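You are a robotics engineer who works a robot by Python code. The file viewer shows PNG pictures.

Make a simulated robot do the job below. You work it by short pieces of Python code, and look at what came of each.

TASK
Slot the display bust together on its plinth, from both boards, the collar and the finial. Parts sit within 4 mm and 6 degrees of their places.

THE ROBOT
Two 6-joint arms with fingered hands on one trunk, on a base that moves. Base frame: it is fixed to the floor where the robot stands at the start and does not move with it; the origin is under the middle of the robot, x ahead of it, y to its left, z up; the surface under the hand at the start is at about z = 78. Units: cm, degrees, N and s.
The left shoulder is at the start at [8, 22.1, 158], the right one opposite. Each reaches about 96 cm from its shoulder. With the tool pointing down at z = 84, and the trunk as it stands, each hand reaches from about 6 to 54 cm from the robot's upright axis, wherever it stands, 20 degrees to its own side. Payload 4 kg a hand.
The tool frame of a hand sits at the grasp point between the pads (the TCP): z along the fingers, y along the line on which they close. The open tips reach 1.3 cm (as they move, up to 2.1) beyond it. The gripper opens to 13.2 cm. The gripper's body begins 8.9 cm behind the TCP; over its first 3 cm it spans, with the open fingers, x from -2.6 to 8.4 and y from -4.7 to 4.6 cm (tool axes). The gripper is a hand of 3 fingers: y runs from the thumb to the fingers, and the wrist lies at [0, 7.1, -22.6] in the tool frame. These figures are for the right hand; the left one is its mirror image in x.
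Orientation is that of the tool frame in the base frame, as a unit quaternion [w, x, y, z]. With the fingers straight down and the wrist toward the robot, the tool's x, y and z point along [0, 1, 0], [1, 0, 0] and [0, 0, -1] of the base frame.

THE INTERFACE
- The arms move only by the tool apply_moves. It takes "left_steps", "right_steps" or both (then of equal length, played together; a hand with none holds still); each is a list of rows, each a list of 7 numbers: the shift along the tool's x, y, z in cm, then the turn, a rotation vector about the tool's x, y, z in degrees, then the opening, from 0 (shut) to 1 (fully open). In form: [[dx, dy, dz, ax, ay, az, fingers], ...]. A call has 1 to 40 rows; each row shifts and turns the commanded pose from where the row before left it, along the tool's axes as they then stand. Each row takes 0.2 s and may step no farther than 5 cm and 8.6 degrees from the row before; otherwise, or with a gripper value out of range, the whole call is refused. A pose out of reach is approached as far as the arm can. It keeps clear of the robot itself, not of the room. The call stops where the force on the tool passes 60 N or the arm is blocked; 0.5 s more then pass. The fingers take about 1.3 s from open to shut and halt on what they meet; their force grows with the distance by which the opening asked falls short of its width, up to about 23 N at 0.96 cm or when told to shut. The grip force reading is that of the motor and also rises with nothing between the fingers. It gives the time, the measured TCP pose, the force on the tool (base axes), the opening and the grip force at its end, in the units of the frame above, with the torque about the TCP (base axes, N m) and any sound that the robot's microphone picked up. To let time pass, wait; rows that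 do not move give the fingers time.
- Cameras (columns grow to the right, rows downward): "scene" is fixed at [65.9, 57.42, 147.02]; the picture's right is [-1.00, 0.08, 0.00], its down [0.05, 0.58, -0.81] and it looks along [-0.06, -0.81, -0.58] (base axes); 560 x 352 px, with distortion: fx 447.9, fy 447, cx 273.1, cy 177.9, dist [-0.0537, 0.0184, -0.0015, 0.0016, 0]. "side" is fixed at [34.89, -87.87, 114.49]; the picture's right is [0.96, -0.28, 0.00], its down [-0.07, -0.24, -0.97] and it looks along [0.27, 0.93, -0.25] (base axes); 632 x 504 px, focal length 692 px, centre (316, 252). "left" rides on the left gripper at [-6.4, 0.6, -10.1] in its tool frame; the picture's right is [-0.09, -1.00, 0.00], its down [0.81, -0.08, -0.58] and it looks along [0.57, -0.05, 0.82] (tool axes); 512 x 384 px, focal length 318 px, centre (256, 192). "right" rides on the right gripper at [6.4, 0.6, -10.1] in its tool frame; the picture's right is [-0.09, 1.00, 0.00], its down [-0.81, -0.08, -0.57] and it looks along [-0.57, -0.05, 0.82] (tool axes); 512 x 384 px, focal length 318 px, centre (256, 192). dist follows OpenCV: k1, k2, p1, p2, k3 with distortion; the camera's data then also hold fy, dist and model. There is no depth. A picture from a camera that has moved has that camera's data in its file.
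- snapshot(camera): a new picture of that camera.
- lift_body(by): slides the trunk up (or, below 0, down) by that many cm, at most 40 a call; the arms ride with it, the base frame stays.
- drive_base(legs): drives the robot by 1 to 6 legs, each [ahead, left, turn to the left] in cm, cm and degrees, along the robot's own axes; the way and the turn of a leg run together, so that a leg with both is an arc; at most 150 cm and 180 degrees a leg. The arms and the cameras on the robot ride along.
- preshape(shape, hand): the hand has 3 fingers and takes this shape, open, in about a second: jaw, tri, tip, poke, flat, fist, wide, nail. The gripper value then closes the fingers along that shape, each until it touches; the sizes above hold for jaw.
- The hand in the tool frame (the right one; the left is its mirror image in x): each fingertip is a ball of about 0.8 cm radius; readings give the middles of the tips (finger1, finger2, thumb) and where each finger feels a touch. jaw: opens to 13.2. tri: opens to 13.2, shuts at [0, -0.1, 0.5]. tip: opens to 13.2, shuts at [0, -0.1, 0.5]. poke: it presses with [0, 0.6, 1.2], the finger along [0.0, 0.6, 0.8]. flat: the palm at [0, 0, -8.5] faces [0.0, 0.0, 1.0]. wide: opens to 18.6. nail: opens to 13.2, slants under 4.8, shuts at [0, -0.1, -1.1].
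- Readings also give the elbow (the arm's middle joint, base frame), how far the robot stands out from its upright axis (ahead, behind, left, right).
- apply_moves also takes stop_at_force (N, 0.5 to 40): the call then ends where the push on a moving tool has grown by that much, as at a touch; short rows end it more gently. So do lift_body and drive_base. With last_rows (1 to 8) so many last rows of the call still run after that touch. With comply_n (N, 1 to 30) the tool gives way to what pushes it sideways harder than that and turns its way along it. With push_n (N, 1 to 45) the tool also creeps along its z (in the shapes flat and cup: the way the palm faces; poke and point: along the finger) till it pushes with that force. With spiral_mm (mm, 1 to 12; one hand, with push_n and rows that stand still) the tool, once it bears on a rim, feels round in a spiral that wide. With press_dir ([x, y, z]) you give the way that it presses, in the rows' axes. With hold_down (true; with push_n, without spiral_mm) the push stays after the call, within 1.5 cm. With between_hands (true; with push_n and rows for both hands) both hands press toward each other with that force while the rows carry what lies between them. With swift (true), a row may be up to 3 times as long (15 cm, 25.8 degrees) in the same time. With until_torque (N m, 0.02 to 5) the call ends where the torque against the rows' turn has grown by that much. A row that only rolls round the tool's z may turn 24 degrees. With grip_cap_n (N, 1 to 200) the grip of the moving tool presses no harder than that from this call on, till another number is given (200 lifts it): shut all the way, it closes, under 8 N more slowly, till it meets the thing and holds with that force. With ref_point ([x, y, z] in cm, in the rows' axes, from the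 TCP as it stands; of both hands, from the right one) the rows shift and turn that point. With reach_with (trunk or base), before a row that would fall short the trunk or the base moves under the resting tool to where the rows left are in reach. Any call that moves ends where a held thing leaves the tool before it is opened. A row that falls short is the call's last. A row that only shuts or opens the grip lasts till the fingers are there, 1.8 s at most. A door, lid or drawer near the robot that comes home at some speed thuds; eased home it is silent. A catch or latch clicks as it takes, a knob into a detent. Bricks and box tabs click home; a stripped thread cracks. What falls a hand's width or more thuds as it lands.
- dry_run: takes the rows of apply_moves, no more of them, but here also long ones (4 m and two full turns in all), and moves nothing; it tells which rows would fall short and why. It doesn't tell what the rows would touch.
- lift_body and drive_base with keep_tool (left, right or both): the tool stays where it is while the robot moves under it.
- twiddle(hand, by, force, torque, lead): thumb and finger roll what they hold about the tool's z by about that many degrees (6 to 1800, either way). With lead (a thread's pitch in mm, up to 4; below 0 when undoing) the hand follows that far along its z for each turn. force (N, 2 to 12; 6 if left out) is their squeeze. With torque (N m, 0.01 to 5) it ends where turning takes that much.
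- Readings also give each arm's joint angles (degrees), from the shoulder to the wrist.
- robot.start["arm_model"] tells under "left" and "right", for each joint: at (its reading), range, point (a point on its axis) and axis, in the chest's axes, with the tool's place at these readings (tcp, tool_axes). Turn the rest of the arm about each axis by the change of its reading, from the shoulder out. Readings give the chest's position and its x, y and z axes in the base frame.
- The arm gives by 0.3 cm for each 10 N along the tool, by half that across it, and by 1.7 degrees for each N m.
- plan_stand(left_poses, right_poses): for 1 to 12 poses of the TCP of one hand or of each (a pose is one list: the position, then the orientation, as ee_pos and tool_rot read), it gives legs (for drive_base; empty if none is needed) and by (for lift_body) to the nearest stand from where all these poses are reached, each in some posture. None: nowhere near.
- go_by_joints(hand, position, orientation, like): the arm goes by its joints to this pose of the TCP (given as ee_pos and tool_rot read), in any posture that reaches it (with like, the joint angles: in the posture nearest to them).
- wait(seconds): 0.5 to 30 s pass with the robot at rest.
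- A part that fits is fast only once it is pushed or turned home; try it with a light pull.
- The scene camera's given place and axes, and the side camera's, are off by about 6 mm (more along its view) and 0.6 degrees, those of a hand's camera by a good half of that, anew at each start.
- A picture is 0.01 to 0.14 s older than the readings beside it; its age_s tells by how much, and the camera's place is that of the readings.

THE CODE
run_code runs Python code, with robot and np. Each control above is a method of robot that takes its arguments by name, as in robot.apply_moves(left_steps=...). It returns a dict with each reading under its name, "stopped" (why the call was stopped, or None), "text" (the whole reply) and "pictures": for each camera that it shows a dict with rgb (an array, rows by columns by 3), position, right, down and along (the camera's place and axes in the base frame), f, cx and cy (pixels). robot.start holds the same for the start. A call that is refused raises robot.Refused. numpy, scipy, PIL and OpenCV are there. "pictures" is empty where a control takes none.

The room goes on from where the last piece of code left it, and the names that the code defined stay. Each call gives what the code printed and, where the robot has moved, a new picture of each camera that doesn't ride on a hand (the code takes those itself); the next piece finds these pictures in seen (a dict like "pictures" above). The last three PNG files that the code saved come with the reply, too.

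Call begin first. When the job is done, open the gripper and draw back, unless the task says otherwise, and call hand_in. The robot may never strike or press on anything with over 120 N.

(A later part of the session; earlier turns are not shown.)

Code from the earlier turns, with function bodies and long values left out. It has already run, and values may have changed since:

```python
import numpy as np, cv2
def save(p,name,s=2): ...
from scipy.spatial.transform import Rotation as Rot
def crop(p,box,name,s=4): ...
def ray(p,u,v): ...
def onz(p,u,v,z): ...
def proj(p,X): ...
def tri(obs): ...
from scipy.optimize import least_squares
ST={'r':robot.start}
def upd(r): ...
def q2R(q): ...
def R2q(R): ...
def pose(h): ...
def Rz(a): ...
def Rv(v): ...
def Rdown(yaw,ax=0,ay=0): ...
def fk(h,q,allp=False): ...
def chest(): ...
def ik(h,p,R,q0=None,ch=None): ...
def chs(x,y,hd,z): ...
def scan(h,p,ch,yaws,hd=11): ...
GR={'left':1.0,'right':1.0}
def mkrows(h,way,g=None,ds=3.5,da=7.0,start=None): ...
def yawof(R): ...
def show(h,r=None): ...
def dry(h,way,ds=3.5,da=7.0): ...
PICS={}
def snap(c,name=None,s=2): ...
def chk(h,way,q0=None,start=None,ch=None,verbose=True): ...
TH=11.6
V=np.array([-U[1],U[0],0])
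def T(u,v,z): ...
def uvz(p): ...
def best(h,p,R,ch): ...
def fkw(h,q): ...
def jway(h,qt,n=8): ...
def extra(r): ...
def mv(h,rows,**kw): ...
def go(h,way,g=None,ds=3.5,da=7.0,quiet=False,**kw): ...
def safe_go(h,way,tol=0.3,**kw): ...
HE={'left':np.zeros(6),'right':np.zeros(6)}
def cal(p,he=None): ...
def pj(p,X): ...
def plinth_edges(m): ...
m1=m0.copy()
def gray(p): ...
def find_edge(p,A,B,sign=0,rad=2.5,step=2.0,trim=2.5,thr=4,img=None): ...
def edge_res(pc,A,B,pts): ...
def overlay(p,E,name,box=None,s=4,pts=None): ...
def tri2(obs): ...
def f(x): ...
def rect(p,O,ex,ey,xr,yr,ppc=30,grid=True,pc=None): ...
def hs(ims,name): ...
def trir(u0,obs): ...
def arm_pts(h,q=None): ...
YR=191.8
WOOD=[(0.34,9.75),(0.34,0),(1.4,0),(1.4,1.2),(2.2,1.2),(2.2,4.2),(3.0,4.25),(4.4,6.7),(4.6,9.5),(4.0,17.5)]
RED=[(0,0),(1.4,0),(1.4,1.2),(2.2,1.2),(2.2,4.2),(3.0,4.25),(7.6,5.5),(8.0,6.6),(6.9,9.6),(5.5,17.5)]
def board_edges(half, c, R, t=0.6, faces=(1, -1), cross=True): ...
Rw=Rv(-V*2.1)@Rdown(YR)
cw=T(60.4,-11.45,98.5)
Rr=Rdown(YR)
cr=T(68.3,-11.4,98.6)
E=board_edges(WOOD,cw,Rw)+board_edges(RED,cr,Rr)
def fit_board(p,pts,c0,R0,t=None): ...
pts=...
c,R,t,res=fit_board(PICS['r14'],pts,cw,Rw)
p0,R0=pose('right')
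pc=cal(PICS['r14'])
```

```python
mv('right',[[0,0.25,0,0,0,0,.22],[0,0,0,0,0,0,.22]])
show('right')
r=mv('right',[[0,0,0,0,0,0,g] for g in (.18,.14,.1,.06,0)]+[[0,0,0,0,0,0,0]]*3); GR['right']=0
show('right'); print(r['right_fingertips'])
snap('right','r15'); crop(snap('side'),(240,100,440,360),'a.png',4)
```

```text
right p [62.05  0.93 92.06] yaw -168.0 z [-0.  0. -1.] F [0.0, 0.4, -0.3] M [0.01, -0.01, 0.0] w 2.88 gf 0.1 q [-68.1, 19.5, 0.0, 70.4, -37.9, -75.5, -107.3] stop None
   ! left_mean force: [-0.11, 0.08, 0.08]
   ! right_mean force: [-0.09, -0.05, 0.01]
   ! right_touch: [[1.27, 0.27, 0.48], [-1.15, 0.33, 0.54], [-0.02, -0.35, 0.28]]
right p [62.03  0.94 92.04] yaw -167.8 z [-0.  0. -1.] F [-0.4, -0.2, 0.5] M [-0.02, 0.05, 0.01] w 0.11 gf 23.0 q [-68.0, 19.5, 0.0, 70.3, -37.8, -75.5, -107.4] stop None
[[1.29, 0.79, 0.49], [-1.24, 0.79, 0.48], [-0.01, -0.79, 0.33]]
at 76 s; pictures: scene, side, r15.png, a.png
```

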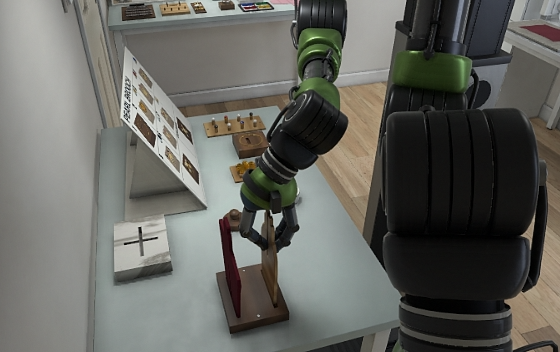

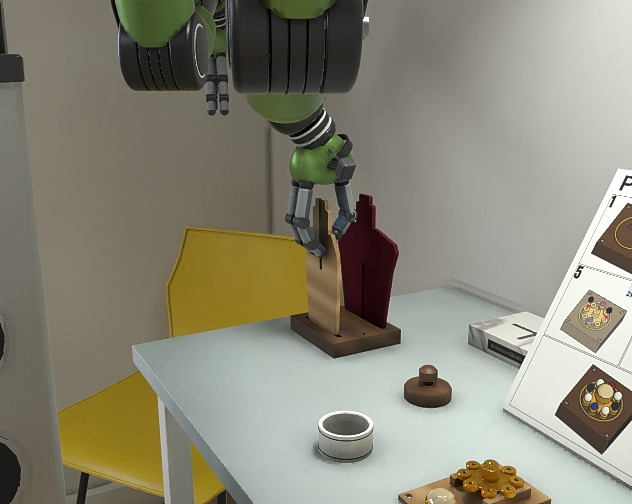

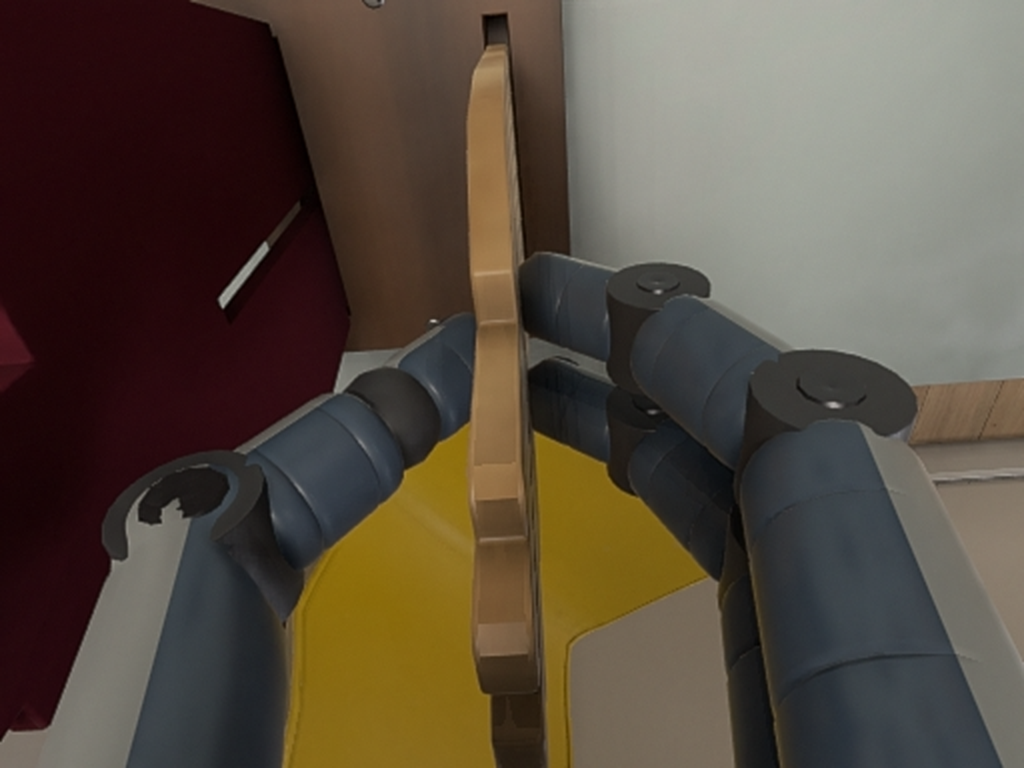

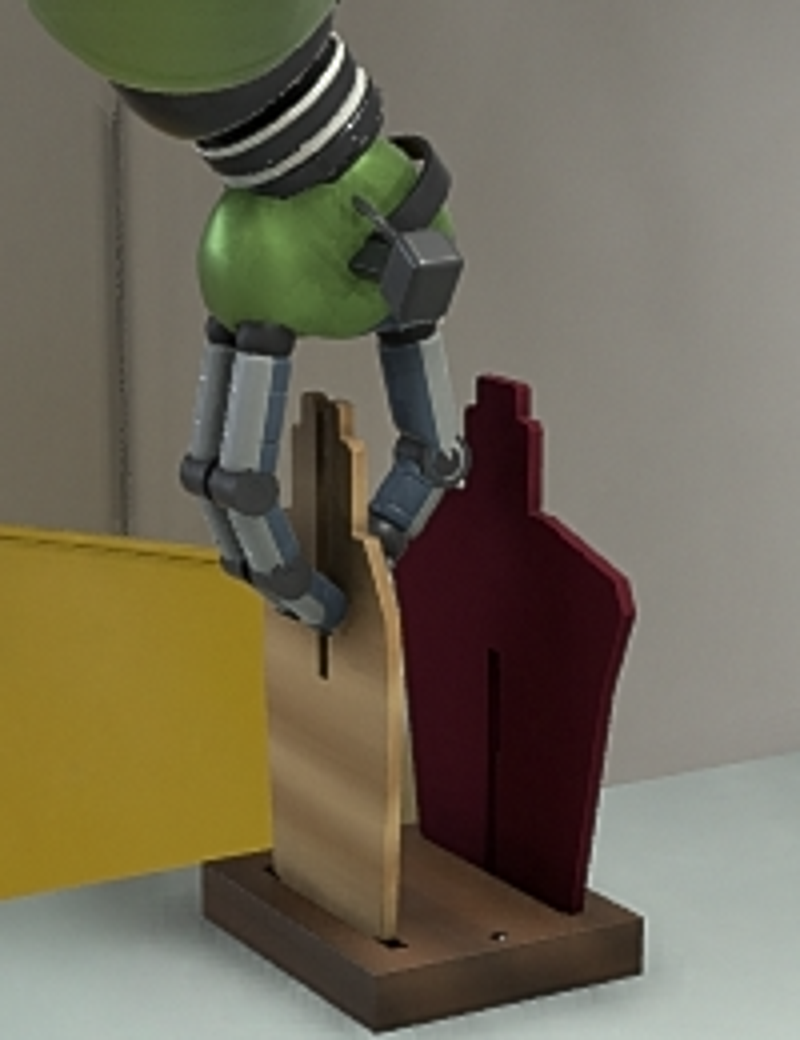

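```python
r=mv('right',[[0,0,-.5,0,0,0,0]]*6+[[0,0,-1,0,0,0,0]]*4,stop_at_force=8)
show('right')
r=upd(robot.wait(seconds=1)); extra(r)
snap('right','r16'); crop(snap('side'),(240,60,440,360),'a.png',4)
```

```text
! right_touch: [[1.21, 0.33, 0.51], [-1.17, 0.35, 0.44], [0.0, -0.29, 0.41]]
right p [62.32  0.92 99.01] yaw -168.0 z [-0.  0. -1.] F [0.3, -0.5, 0.1] M [0.0, -0.01, -0.01] w 0.12 gf 23.0 q [-68.0, 19.2, 0.0, 82.6, -36.6, -84.9, -114.7] stop None
   ! left_mean force: [0.11, -0.02, -0.16]
   ! right_mean force: [0.22, 0.12, -0.51]
   ! right_touch: [[1.15, 0.27, 0.52], [-1.09, 0.25, 0.51], [-0.02, -0.27, 0.33]]
at 80 s; pictures: scene, side, r16.png, a.png
```

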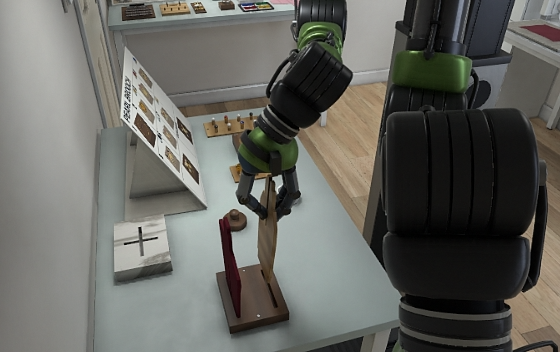

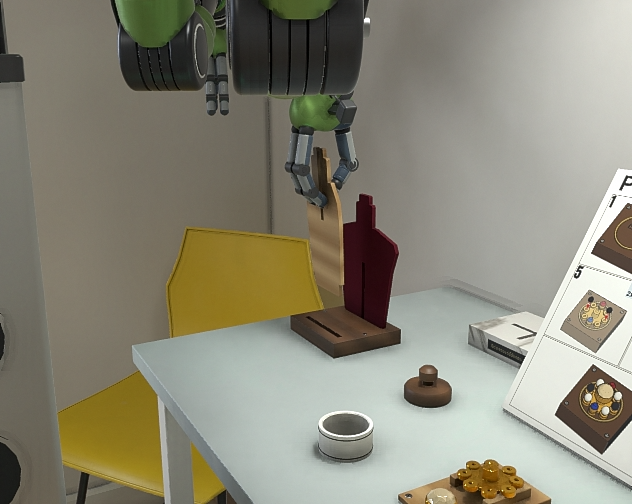

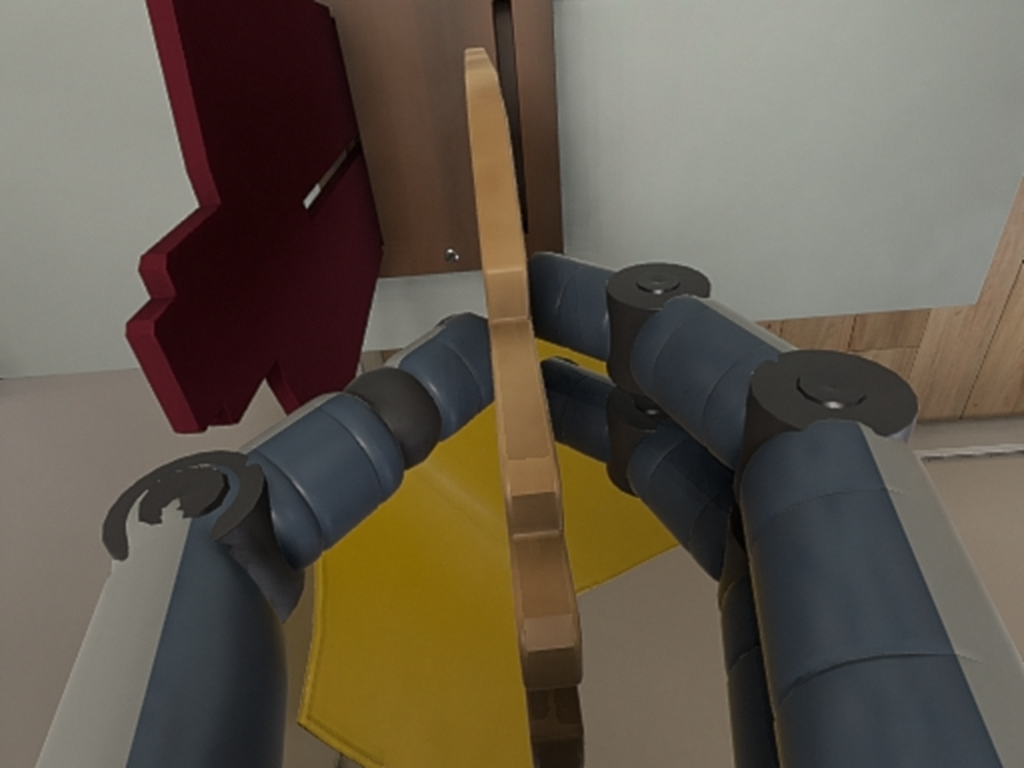

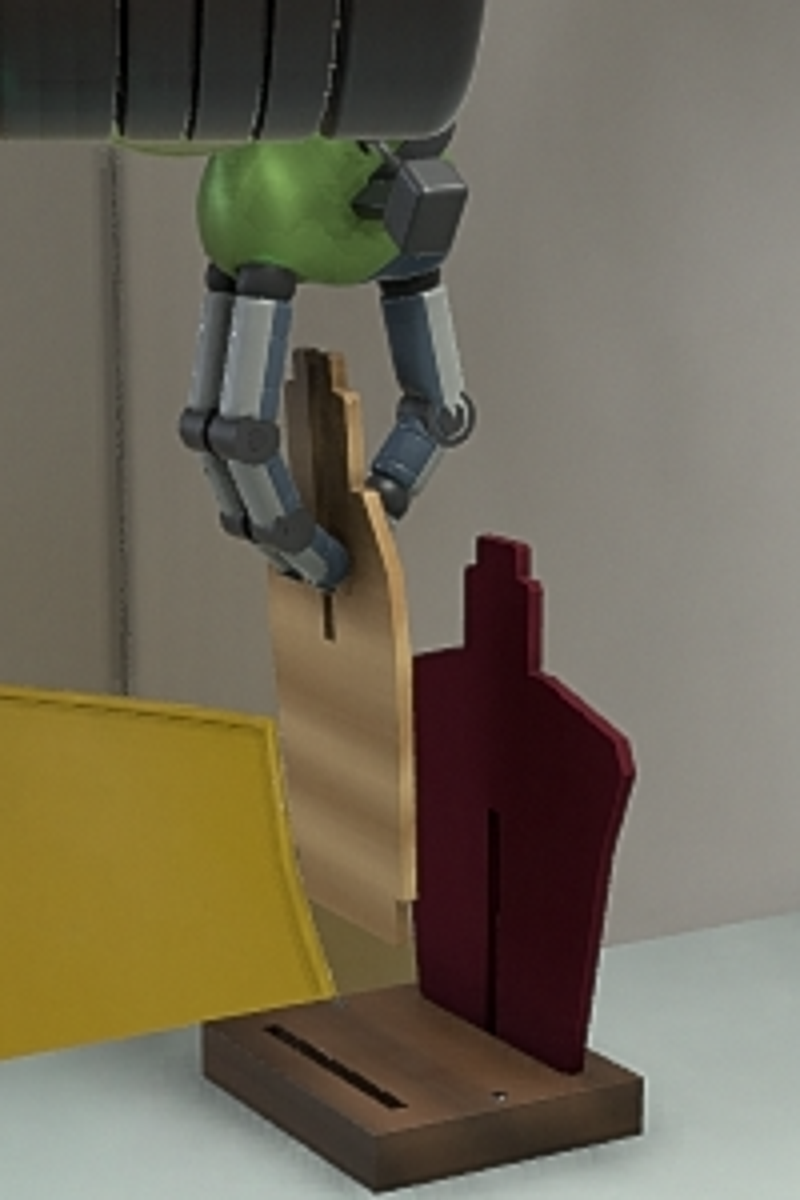

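```python
YP=TH+m1[3]; print(YP,m1)
safe_go('right',[(T(60.5,-27,100),Rdown(172)),(T(74,-29,99),Rdown(135)),(T(84,-30,97.5),Rdown(YP+90))],ds=2,da=4)
snap('right','r17'); crop(snap('side'),(400,100,632,380),'a.png',4)
```

```text
12.326598411982603 [ 83.97 -30.02  81.09   0.73  10.99  15.01   7.1    9.1    0.68]
   ! right_touch: [[1.18, 0.28, 0.53], [-1.18, 0.31, 0.51], [-0.02, -0.24, 0.42]]
right p [ 88.14 -12.48  97.44] yaw 102.6 z [ 0. -0. -1.] F [0.1, -0.3, -0.5] M [-0.03, 0.01, 0.0] w 0.09 gf 23.1 q [-36.2, 38.1, 0.0, 49.5, -33.9, -109.6, -60.2] stop None
   err [-0.18  0.02 -0.06] [-0.11 -0.01  0.3 ]
at 86 s; pictures: scene, side, r17.png, a.png
```

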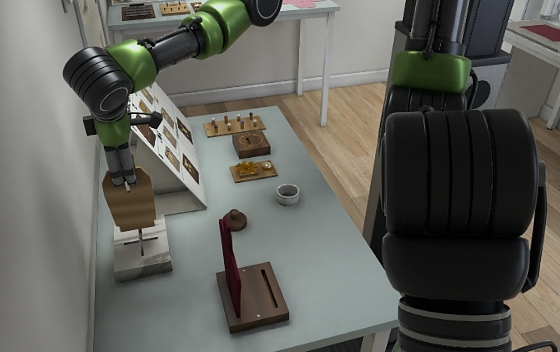

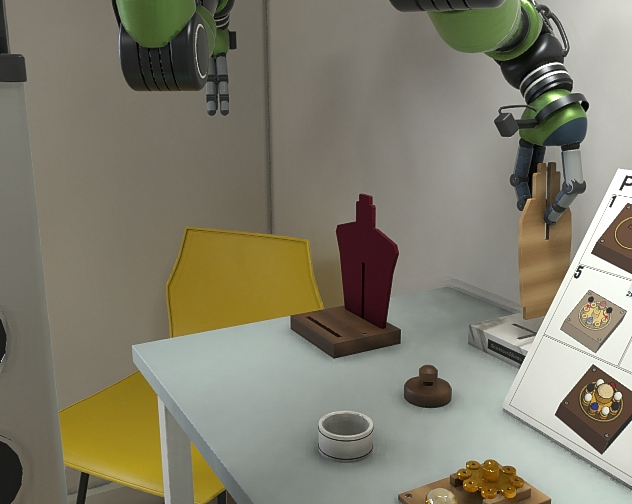

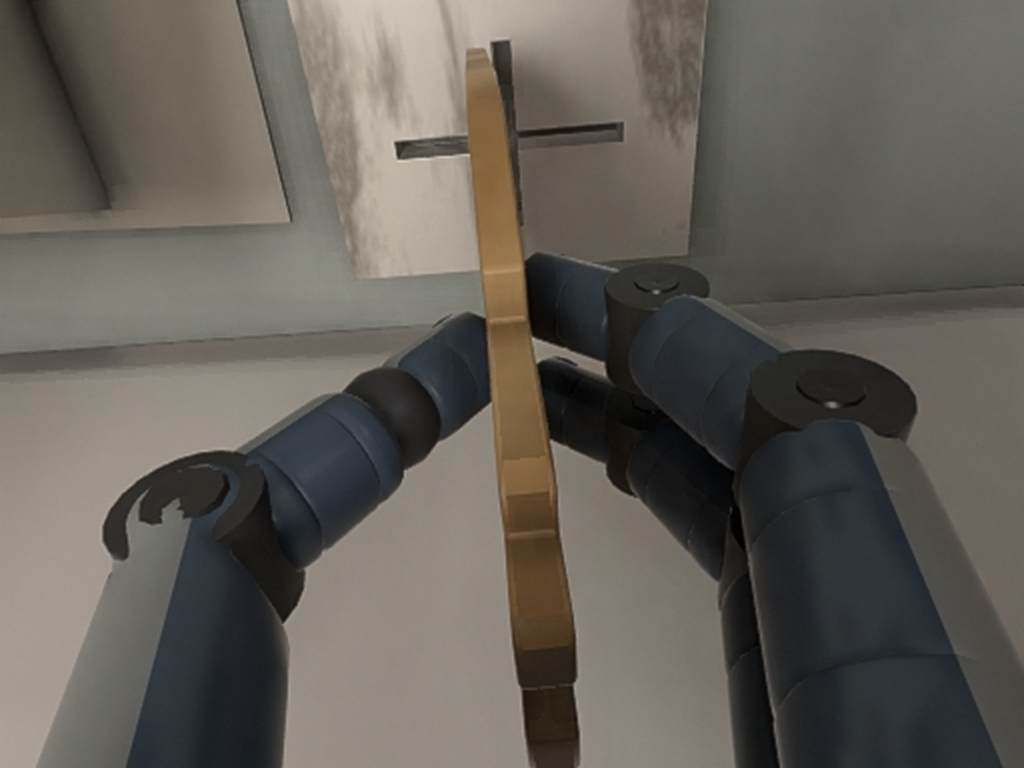

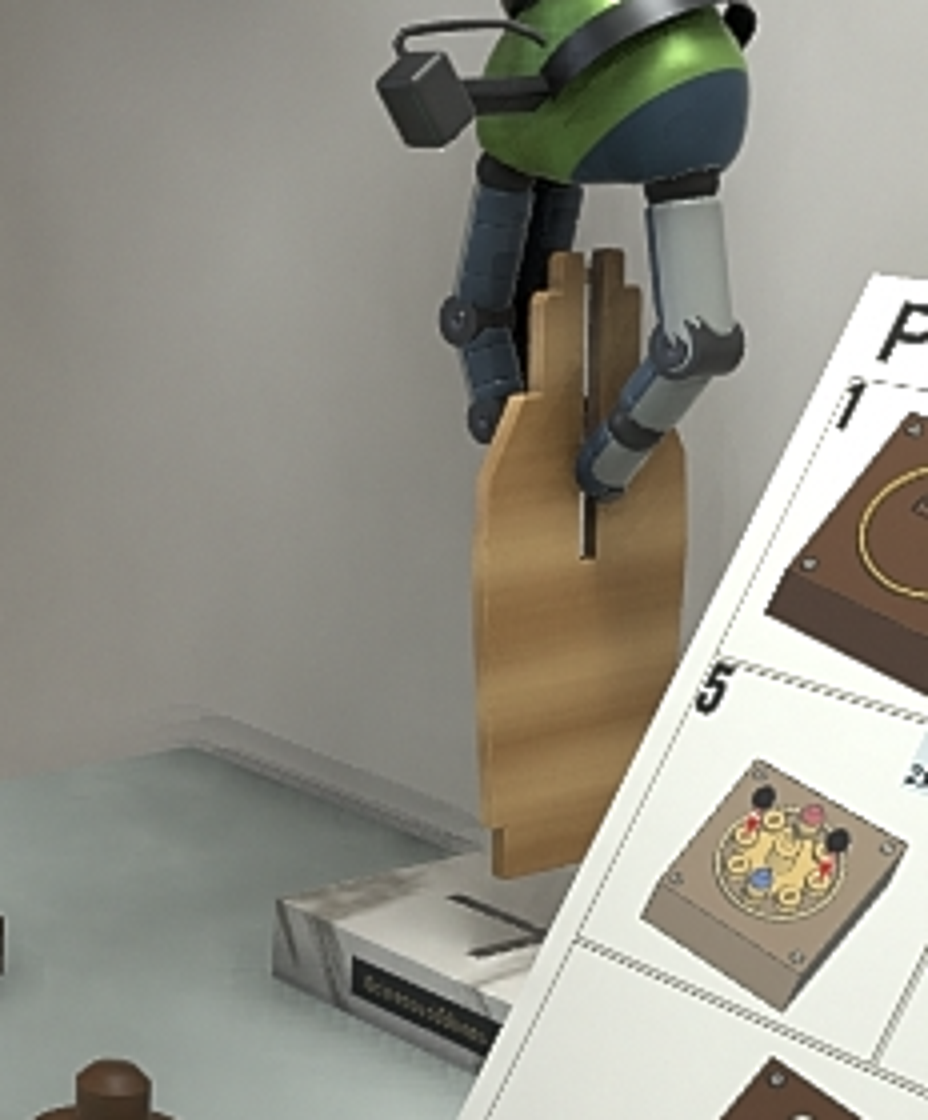

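```python
def virt(h,p,R):
    ref=[q for q in PICS.values() if q['cam']==h][-1]; p0,R0=ref['tool']; M=R@R0.T
    q={k:ref[k] for k in('f','cx','cy','cam')}; q['position']=p+M@(ref['position']-p0)
    for k in('right','down','along'): q[k]=M@ref[k]
    return cal(q)
for uv_,yaw,ay in [((83,-12,90),-150,25),((83,-14,88),-152,30),((82,-14,88),-145,35),((83,-12,88),-145,30)]:
    way=[(T(76,10,110),Rdown(-118)),(T(82,-6,104),Rdown(-140,0,10)),(T(*uv_),Rdown(yaw,0,ay))]
    w,q=chk('left',way,verbose=False); pc=virt('left',*way[-1])
    print(uv_,yaw,ay,round(w,1),q.round(0),arm_pts('left',q),uvz(pc['position']),pj(pc,np.array([T(84,-30,81),T(80,-30,85),T(88,-30,85),T(84,-30,92)])).round(0).tolist())
print(arm_pts('right'))
```

```text
(83, -12, 90) -150 25 0.4 [  12.    2.    0.   86.   19.  -46. -172.] [array([ 40.06, -12.9 , 115.4 ]), array([ 73.35,  -5.62, 110.62])] [79.34 -2.17 96.74] [[193.0, 188.0], [143.0, 217.0], [228.0, 233.0], [176.0, 303.0]]
(83, -14, 88) -152 30 1.4 [  11.    3.    0.   82.   23.  -42. -172.] [array([ 40.13, -13.03, 115.41]), array([ 73.19,  -6.69, 108.27])] [79.53 -3.52 93.8 ] [[202.0, 182.0], [150.0, 216.0], [241.0, 230.0], [187.0, 309.0]]
(82, -14, 88) -145 35 0.5 [  14.   -1.    0.   83.   29.  -38. -172.] [array([ 38.02, -13.28, 115.16]), array([ 70.49,  -5.5 , 106.83])] [77.1  -3.6  92.82] [[193.0, 165.0], [140.0, 198.0], [230.0, 214.0], [178.0, 290.0]]
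(83, -12, 88) -145 30 0.2 [  14.    2.    0.   82.   24.  -40. -172.] [array([ 39.56, -12.86, 115.33]), array([ 72.08,  -4.66, 107.65])] [78.28 -2.02 93.8 ] [[175.0, 186.0], [122.0, 218.0], [211.0, 234.0], [156.0, 309.0]]
[array([ 55.82, -42.8 , 125.63]), array([ 83.29, -22.76, 120.39])]
at 86 s; pictures: none, as the robot has not moved
```

```python
wayL=[(T(76,10,110),Rdown(-112)),(T(82,-6,104),Rdown(-132,0,10)),(T(83,-14,90),Rdown(-145,0,25))]
safe_go('left',wayL)
snap('left','l8'); crop(PICS['l8'],(100,130,300,330),'a.png',5)
```

```text
! right_touch: [[1.16, 0.34, 0.51], [-1.22, 0.31, 0.49], [-0.01, -0.36, 0.33]]
left p [84.22  2.83 90.09] yaw -144.7 z [ 0.25 -0.35 -0.9 ] F [0.2, -0.6, 0.0] M [0.03, 0.02, 0.02] w 13.18 gf 0.0 q [9.3, -0.1, 0.0, 89.0, 12.8, -43.7, -161.8] stop None
   err [ 0.1  -0.15  0.09] [-0.09 -0.3   0.29]
at 91 s; pictures: scene, side, l8.png, a.png
```

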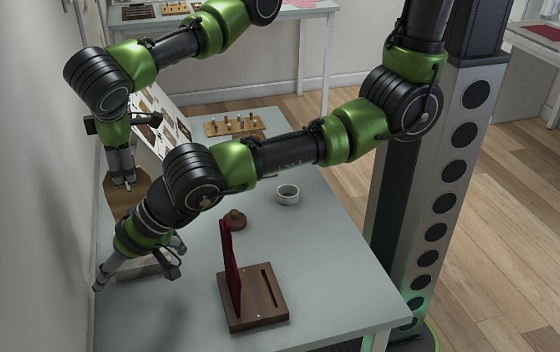

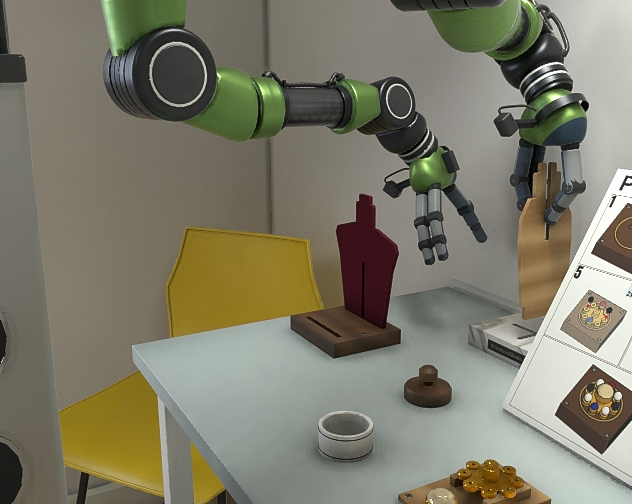

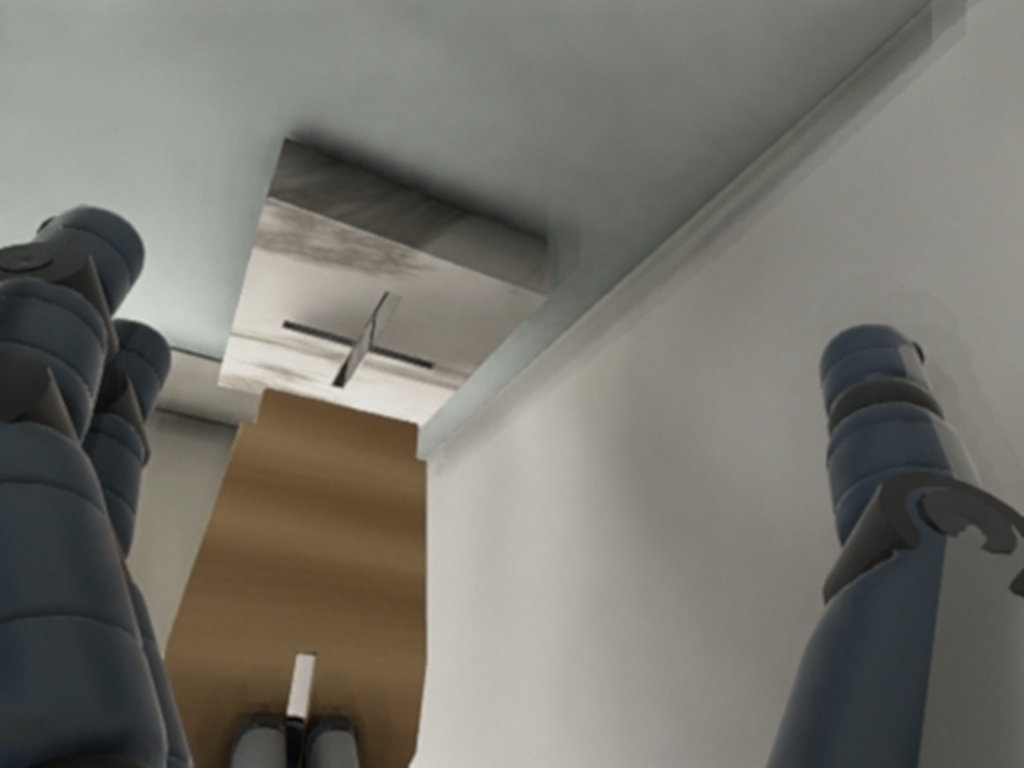

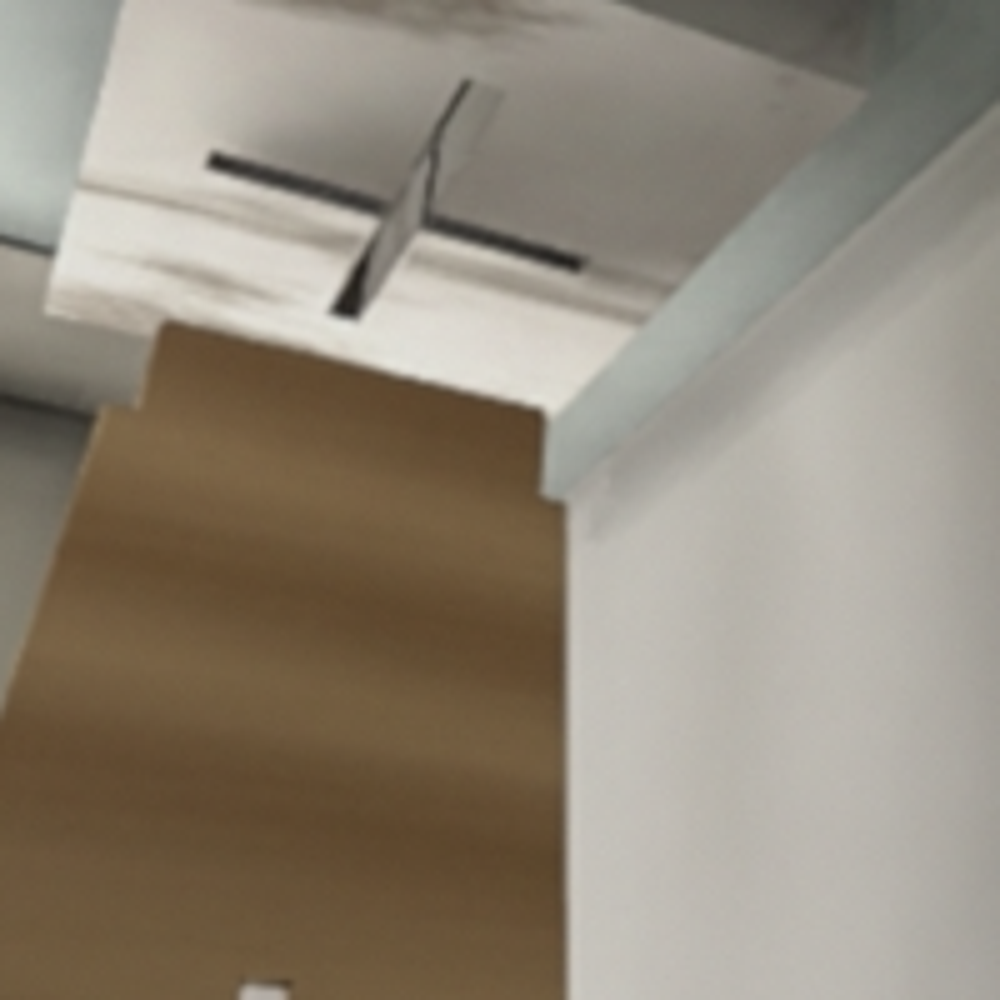

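```python
def cal(p,he=None,d=None):
    if p['cam'] not in HE: return p
    he=HE[p['cam']] if he is None else he
    d=p.get('d',np.zeros(6)) if d is None else d
    C=np.stack([p['right'],p['down'],p['along']],1); U_,_,Vt=np.linalg.svd(C); C=U_@Vt
    C2=Rv(d[3:])@C@Rv(he[3:]); q={k:p[k] for k in('f','cx','cy','cam')}; q['position']=p['position']+C@he[:3]+d[:3]; q['right'],q['down'],q['along']=C2.T
    return q
def outline(half):
    a=[(s,d) for s,d in half]; b=[(-s,d) for s,d in half[::-1]]
    o=a+b; return [q for i,q in enumerate(o) if np.hypot(*(np.array(q)-o[i-1]))>1e-6]
def bverts(half,c,R,t):
    o=np.array(outline(half)); return [c+np.c_[o[:,0],np.full(len(o),f*t/2),o[:,1]]@R.T for f in(1,-1)]
SS=4
def bmask(pc,half,c,R,t,shape=(384,512)):
    M=np.zeros((shape[0]*SS,shape[1]*SS),np.uint8); a,b=[pj(pc,v)*SS-.5 for v in bverts(half,c,R,t)]
    fp=lambda q:cv2.fillPoly(M,[np.round(np.clip(q,-1e5,1e5)*16).astype(np.int32)],1,cv2.LINE_8,4)
    fp(a);fp(b)
    for i in range(len(a)): fp(np.array([a[i-1],a[i],b[i],b[i-1]]))
    return M
def inm(M,q):
    i,j=int(q[1]*SS),int(q[0]*SS); return 0<=i<M.shape[0] and 0<=j<M.shape[1] and M[i,j]>0
def bedges(half,c,R,t):
    a,b=bverts(half,c,R,t); n=len(a)
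    return [(a[i-1],a[i]) for i in range(n)]+[(b[i-1],b[i]) for i in range(n)]+[(a[i],b[i]) for i in range(n)]
def fingermask(p):
    M=np.zeros((384*SS,512*SS),np.uint8); p0,R0=p['tool']; pc=cal(p,None,np.zeros(6))
    for tip in p.get('tips',[]):
        tip=np.array(tip); sg=np.sign(tip[1]); 
        for k in np.linspace(0,1,12):
            X=p0+R0@(tip+k*np.array([0,sg*(3.0 if abs(tip[1])<4 else -1.),-5.])); z=(X-pc['position'])@pc['along']
            cv2.circle(M,tuple((pj(pc,X)[0]*SS).astype(int)),int((1.0+.5*k)*p['f']/z*SS),1,-1)
    return M
_snap=snap
def snap(c,name=None,s=2):
    p=_snap(c,name,s)
    if c in HE: p['tips']=ST['r'][c+'_fingertips']
    return p
def plinth_pts(p,m,masks=(),rad=2.5):
    out=[]
    for i,(A,B) in enumerate(plinth_edges(m)):
        q=find_edge(p,A,B,rad=rad,trim=2.0,step=1.5 if i>3 else 3,thr=5)
        q=np.array([x for x in q if not any(inm(M,x) for M in masks)]).reshape(-1,2)
        if len(q): out.append((i,q))
    return out
def dil(M,px): return cv2.dilate(M,np.ones((int(px*SS*2+1),)*2,np.uint8))
def refine_cam(p,masks=(),verbose=True,rads=(4,2.5,1.5)):
    masks=list(masks)+[fingermask(p)]
    for rad in rads:
        pts=plinth_pts(p,m1,masks,rad); E=plinth_edges(m1)
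        def f(d):
            pc=cal(p,None,d); return np.r_[np.concatenate([edge_res(pc,*E[i],q) for i,q in pts])*.5,d[:3]/.15,d[3:]/.15]
        s=least_squares(f,p.get('d',np.zeros(6)),loss='cauchy',f_scale=1.0) if False else least_squares(lambda d:(lambda r:np.r_[np.sign(r[:-6])*np.sqrt(np.log1p((r[:-6]/.25)**2))*.6,r[-6:]])(f(d)),p.get('d',np.zeros(6)))
        p['d']=s.x
    r=f(s.x)[:-6]*2
    if verbose: print('cam d',s.x,'n',len(r),'med',np.median(np.abs(r)).round(2))
    return np.vstack([q for i,q in pts])
# plinth dims + hand-eye with per-view freedom
views=['r5','r6','r7','r8','r9','l5','l6','l7','l8']
for n in views:
    PICS[n].setdefault('tips',robot.start[PICS[n]['cam']+'_fingertips']); PICS[n].pop('d',None)
    refine_cam(PICS[n])
PP={n:plinth_pts(PICS[n],m1,[fingermask(PICS[n])],2) for n in views}
def f(x):
    m=m1.copy(); m[4:]=x[:5]; E=plinth_edges(m); r=[]
    for k,n in enumerate(views):
        d=x[5+6*k:11+6*k]; pc=cal(PICS[n],None,d); e=np.concatenate([edge_res(pc,*E[i],q) for i,q in PP[n]])
        r+=[np.sign(e)*np.sqrt(np.log1p((e/.5)**2))*.6,d/.15]
    return np.concatenate(r)
s=least_squares(f,np.r_[m1[4:],np.concatenate([PICS[n]['d'] for n in views])]); print(s.x[:5]); m1[4:]=s.x[:5]
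pts=refine_cam(PICS['l8']); overlay(PICS['l8'],plinth_edges(m1),'a.png',s=6,pts=pts);
```

```text
cam d [ 0.08 -0.09 -0.05 -0.07 -0.04  0.06] n 322 med 0.06
cam d [ 0.01  0.02 -0.19 -0.03 -0.07  0.15] n 441 med 0.16
cam d [ 0.08  0.06 -0.13 -0.07 -0.01  0.1 ] n 449 med 0.15
cam d [-0.01  0.01 -0.15 -0.06  0.    0.01] n 467 med 0.21
cam d [ 0.08  0.03 -0.14 -0.01  0.16  0.05] n 341 med 0.1
cam d [-0.02 -0.01 -0.12  0.08  0.05  0.11] n 232 med 0.13
cam d [-0.12 -0.07 -0.05  0.05  0.1   0.17] n 369 med 0.15
cam d [ 0.12  0.05 -0.25 -0.08  0.    0.11] n 432 med 0.13
cam d [ 0.07 -0.15  0.03  0.05  0.18  0.12] n 248 med 0.19
[11.04 15.07  7.16  9.17  0.7 ]
cam d [ 0.01 -0.05  0.08  0.03  0.16  0.13] n 251 med 0.23
at 91 s; pictures: a.png
```

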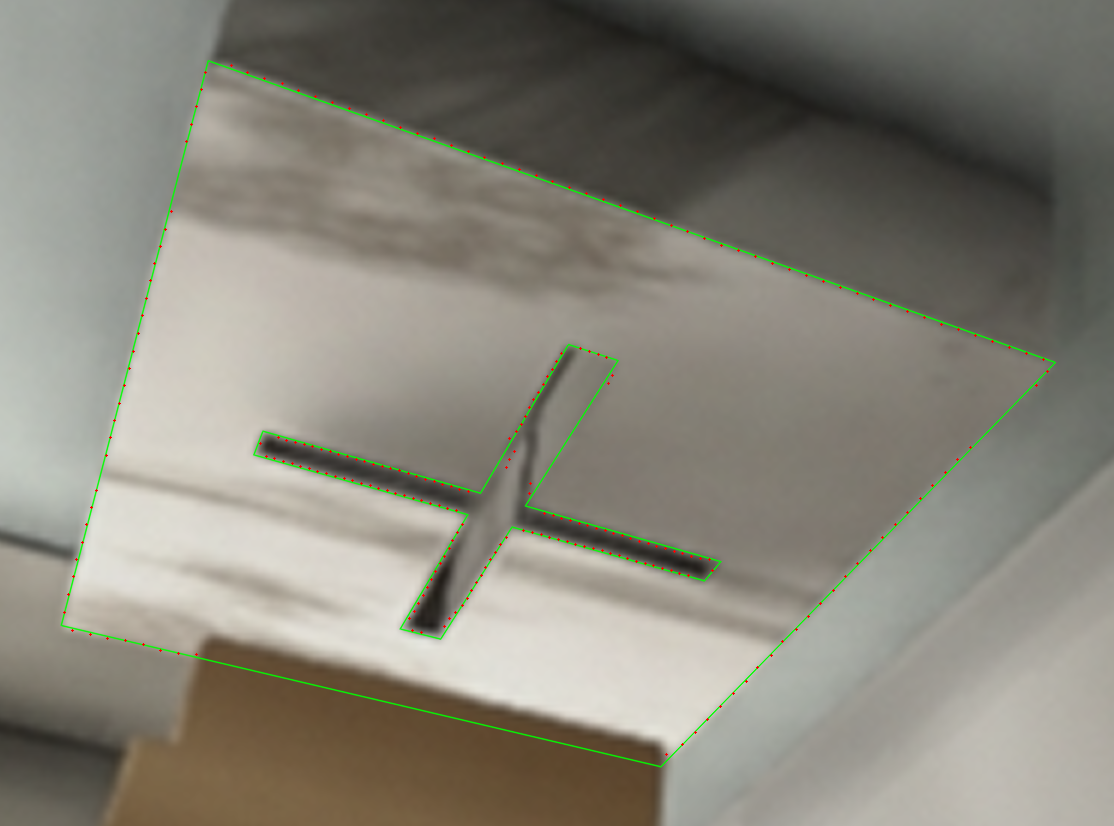

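```python
def board_pts(p,half,c,R,t,rad,masks=(),dmin=-1):
    pc=cal(p); M=bmask(pc,half,c,R,t); out=[]
    for i,(A,B) in enumerate(bedges(half,c,R,t)):
        if min((A-pc['position'])@pc['along'],(B-pc['position'])@pc['along'])<2: continue
        if max((A-c)@R[:,2],(B-c)@R[:,2])<dmin: continue
        a,b=pj(pc,np.array([A,B])); L=np.linalg.norm(b-a)
        if L<3: continue
        d=(b-a)/L; n=np.array([-d[1],d[0]])
        q=find_edge(p,A,B,rad=rad,trim=1.5,step=max(1.5,L/25),thr=6); keep=[]
        for x in q:
            x0=x-n*((x-a)@n)
            if inm(M,x0+n*.8)!=inm(M,x0-n*.8) and inm(M,x0+n*2.5)!=inm(M,x0-n*2.5) and not any(inm(K,x0) for K in masks): keep.append(x)
        if keep: out.append((i,np.array(keep)))
    return out
rob=lambda e,s=.5:np.sign(e)*np.sqrt(np.log1p((e/s)**2))
def fit_b(views,mk,dims,c,R,rads=(5,3,2),free=None,sig=(.5,2.),dsig=.3,verbose=True,extra_masks=None,dmin=-1):
    dims=np.array(dims,float); free=list(free or []); c0,R0,d0=c.copy(),R.copy(),dims.copy(); x=np.zeros(6+len(free))
    def un(x):
        dd=d0.copy(); dd[free]+=x[6:]; R=R0@Rv(x[3:6]); piv=c0+R0[:,2]*10; return piv+x[:3]-R[:,2]*10,R,dd
    FM={id(p):[fingermask(p)]+list((extra_masks or {}).get(id(p),[])) for p in views}
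    for rad in rads:
        c,R,dd=un(x); half,t=mk(dd)
        pts=[board_pts(p,half,c,R,t,rad,FM[id(p)],dmin) for p in views]; pcs=[cal(p) for p in views]
        def f(x,raw=False):
            c,R,dd=un(x); half,t=mk(dd); E=bedges(half,c,R,t)
            e=[np.concatenate([edge_res(pc,*E[i],q) for i,q in pp]) for pc,pp in zip(pcs,pts)]
            if raw: return e
            return np.r_[rob(np.concatenate(e),max(.5,rad/4))*.7,x[:3]/sig[0],x[3:6]/sig[1],x[6:]/dsig]
        x=least_squares(f,x).x
    c,R,dd=un(x)
    if verbose: print('fit n',[len(e) for e in f(x,True)],'med',[float(np.median(np.abs(e)).round(2)) for e in f(x,True)])
    return c,R,dd,[np.vstack([q for i,q in pp]) for pp in pts]
def mkwood(d):
    t,sw,sd,s1,d1,s2,d2,s3,d3,s4,d4,s5,d5,s6,d6,s7,d7=d
    return [(0,sd),(sw,sd),(sw,0),(s1,0),(s1,d1),(s2,d1),(s2,d2),(s3,d3),(s4,d4),(s5,d5),(s6,d6),(s7,d6),(s7,d7),(0,d7)],t
wd=np.array([.52,.35,9.85,1.4,1.2,2.2,4.2,3.0,4.25,4.4,6.7,4.6,9.5,4.0,18.4,3.5,20.0])
p0,R0=PICS['r17']['tool']
Rb=R0@Rv([3.0,0,0]); cb=p0+R0@np.array([0,.35,-6.6])
def show_b(names,mk,dd,c,R,pts=None,boxes=None,s=4,name='a.png'):
    half,t=mk(dd); ims=[]
    for k,n in enumerate(names):
        ims.append(overlay(PICS[n],bedges(half,c,R,t)+plinth_edges(m1),None,box=boxes[k] if boxes else None,s=s,pts=None if pts is None else pts[k]))
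    hs(ims,name)
refine_cam(PICS['r17'],[dil(bmask(cal(PICS['r17']),mkwood(wd)[0],cb,Rb,.52),4)])
show_b(['l8','r17'],mkwood,wd,cb,Rb,boxes=[(70,130,250,384),(180,0,330,384)],s=3)
```

```text
cam d [-0.04  0.05 -0.07 -0.07 -0.01  0.2 ] n 283 med 0.14
at 91 s; pictures: a.png
```

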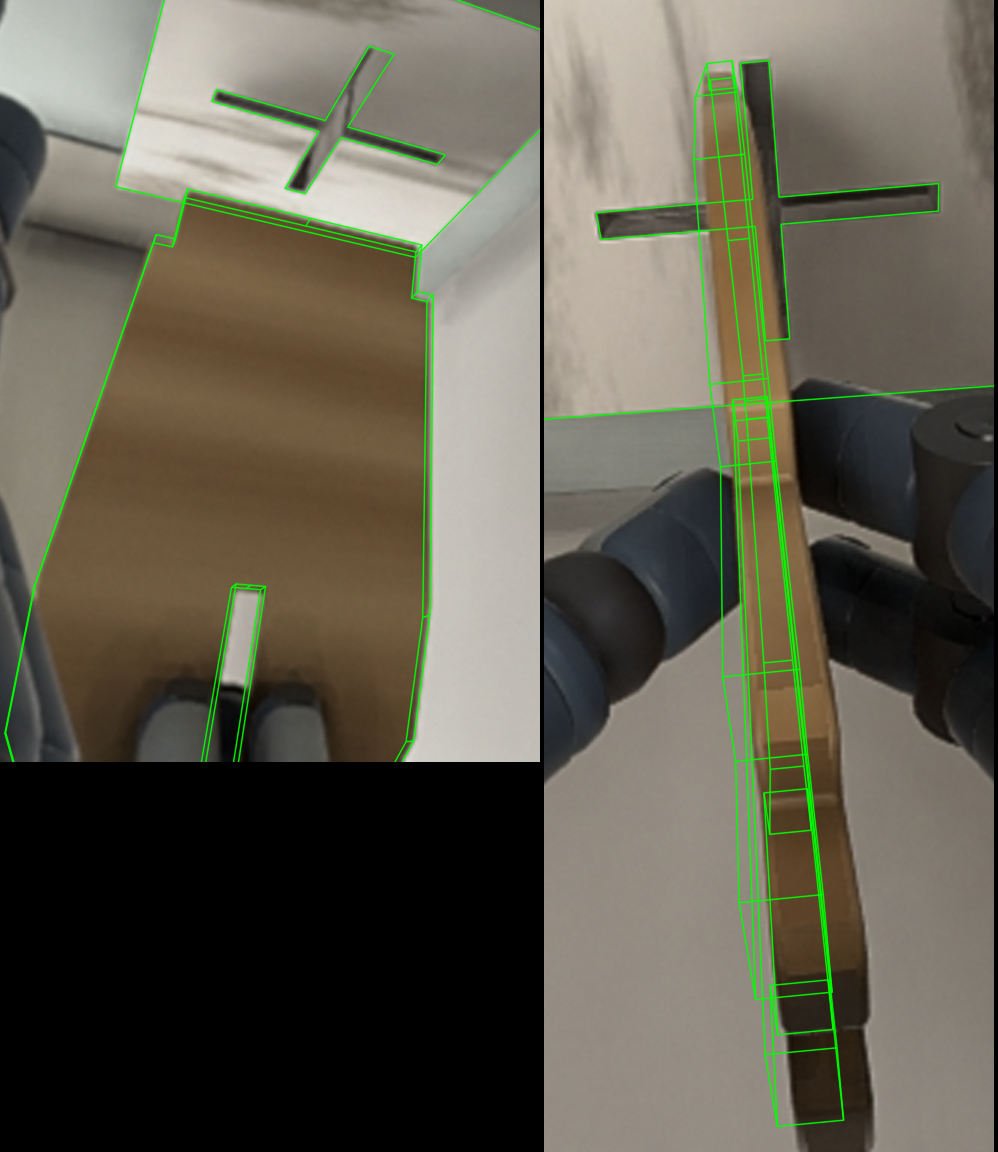

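```python
Rb=R0@Rv([3.3,0,0])@Rv([0,0,1.5]); cb=p0+R0@np.array([-0.1,.6,-6.65])
cb,Rb,wd2,pts=fit_b([PICS['l8'],PICS['r17']],mkwood,wd,cb,Rb,rads=(7,5,3,2,2),free=range(17),dsig=.15)
print(wd2)
show_b(['l8','r17'],mkwood,wd2,cb,Rb,pts,boxes=[(70,130,250,384),(180,0,330,384)],s=3)
def PF(): return T(m1[0],m1[1],m1[2]),Rz(TH+m1[3])
def rel(c,R,H):
    o,Rp=PF(); b=Rp.T@(c+R[:,2]*H-o); print('foot rel plinth',b.round(3),'down',(Rp.T@R[:,2]).round(4),'s',(Rp.T@R[:,0]).round(4)); return b
rel(cb,Rb,wd2[-1]); print('in tool',R0.T@(cb-p0),np.degrees(Rot.from_matrix(R0.T@Rb).as_rotvec()))
```

```text
fit n [216, 332] med [0.18, 0.13]
[ 0.58  0.38  9.99  1.33  1.1   2.16  4.2   2.92  4.31  4.3   6.73  4.58  9.65  3.97 18.43  3.46 20.22]
foot rel plinth [-0.17 -0.77  2.99] down [-0.   -0.07 -1.  ] s [-1.  0.  0.]
in tool [-0.05  0.55 -6.81] [3.88 0.24 0.36]
at 91 s; pictures: a.png
```

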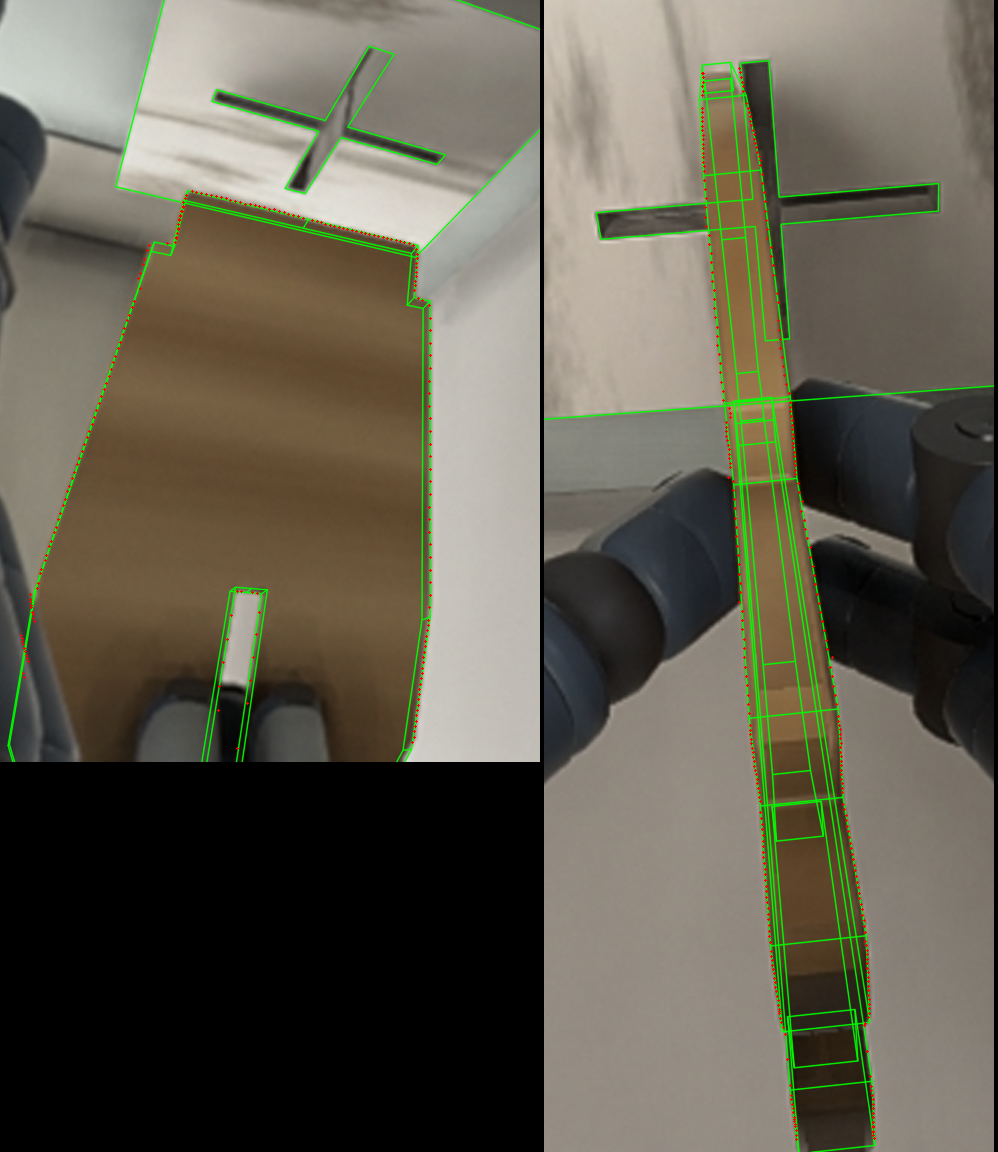

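```python
wd=wd2.copy()
B={'c':cb,'R':Rb,'tool':PICS['r17']['tool'],'mk':mkwood,'d':wd,'yaw':90}
def predict():
    p0,R0=B['tool']; p1,R1=pose('right'); M=R1@R0.T
    return p1+M@(B['c']-p0),M@B['R']
def measure(tag,boxes=None,rads=(4,2.5,2),free=None,useleft=True,extra=None,dmin=-1,s=3):
    pr=snap('right'); views=[pr]; PICS['R'+tag]=pr; names=['R'+tag]
    if useleft:
        pl=snap('left'); PICS['L'+tag]=pl; views=[pl,pr]; names=['L'+tag]+names
        if B.get('ld') is not None and np.linalg.norm(B['lp']-pl['position'])<.1: pl['d']=B['ld'].copy()
    c,R=predict(); half,t=B['mk'](B['d']); em={}
    for p in views:
        ms=[dil(bmask(cal(p),half,c,R,t),4)]; em[id(p)]=[]
        if extra: em[id(p)]=[dil(bmask(cal(p),*extra),1.5)]; ms+=[dil(em[id(p)][0],2)]
        refine_cam(p,ms)
    if useleft: B['ld']=pl['d'].copy(); B['lp']=pl['position'].copy()
    c,R,dd,pts=fit_b(views,B['mk'],B['d'],c,R,rads=rads,free=free,dsig=.1,sig=(.3,1.),extra_masks=em if B.get('maskextra') else None,dmin=dmin)
    if free is not None: B['d']=dd
    B.update(c=c,R=R,tool=pose('right'))
    b=rel(c,R,B['d'][-1]); p0,R0=pose('right')
    print('in tool',R0.T@(c-p0),np.degrees(Rot.from_matrix(R0.T@R).as_rotvec()))
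    show_b(names,B['mk'],B['d'],c,R,pts,boxes=boxes,s=s)
    return b
def place(foot,n=None,lean=(0,0),**kw):
    o,Rp=PF(); Rt=Rdown(TH+m1[3]+B['yaw'],*lean); ft=o+Rp@np.array(foot,float)
    c,R=predict(); fc=c+R[:,2]*B['d'][-1]; M=Rt@R.T; p0,R0=pose('right')
    p1=ft+M@(p0-fc); R1=M@R0
    print('move',(Rp.T@(p1-p0)).round(3),'rot',np.degrees(Rot.from_matrix(Rp.T@M@Rp).as_rotvec()).round(2))
    r=go('right',[(p1,R1)],ds=kw.pop('ds',.6),da=1.0,quiet=True,**kw)
    c,R=predict(); print('predicted:',end=' '); rel(c,R,B['d'][-1]); return r
np.set_printoptions(precision=3,suppress=True,linewidth=170)
place((0,0,0.7)); show('right')
BX=[(70,130,250,384),(180,0,330,254)]
measure('w1',BX,s=4)
```

```text
move [ 0.078 -0.238 -2.371] rot [ 3.98 -0.37  0.51]
   ! right_touch: [[1.19, 0.35, 0.52], [-1.22, 0.3, 0.54], [0.09, -0.34, 0.36]]
predicted: foot rel plinth [ 0.032 -0.173  0.751] down [ 0.003 -0.002 -1.   ] s [-1.    -0.005 -0.003]
right p [ 88.31 -12.76  95.23] yaw 103.0 z [-0.007  0.066 -0.998] F [0.1, 0.9, -1.0] M [-0.03, 0.02, 0.01] w 0.1 gf 23.1 q [-35.0, 36.2, 0.0, 49.6, -30.9, -105.0, -59.2] stop None
cam d [-0.055 -0.058  0.081  0.054  0.191  0.095] n 186 med 0.24
cam d [ 0.042 -0.013  0.044 -0.079 -0.054  0.191] n 236 med 0.15
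fit n [313, 251] med [0.26, 0.26]
foot rel plinth [ 0.071 -0.124  0.609] down [ 0.003  0.002 -1.   ] s [-1.    -0.009 -0.003]
in tool [-0.09   0.515 -6.674] [3.656 0.244 0.115]
at 92 s; pictures: scene, side, a.png
```

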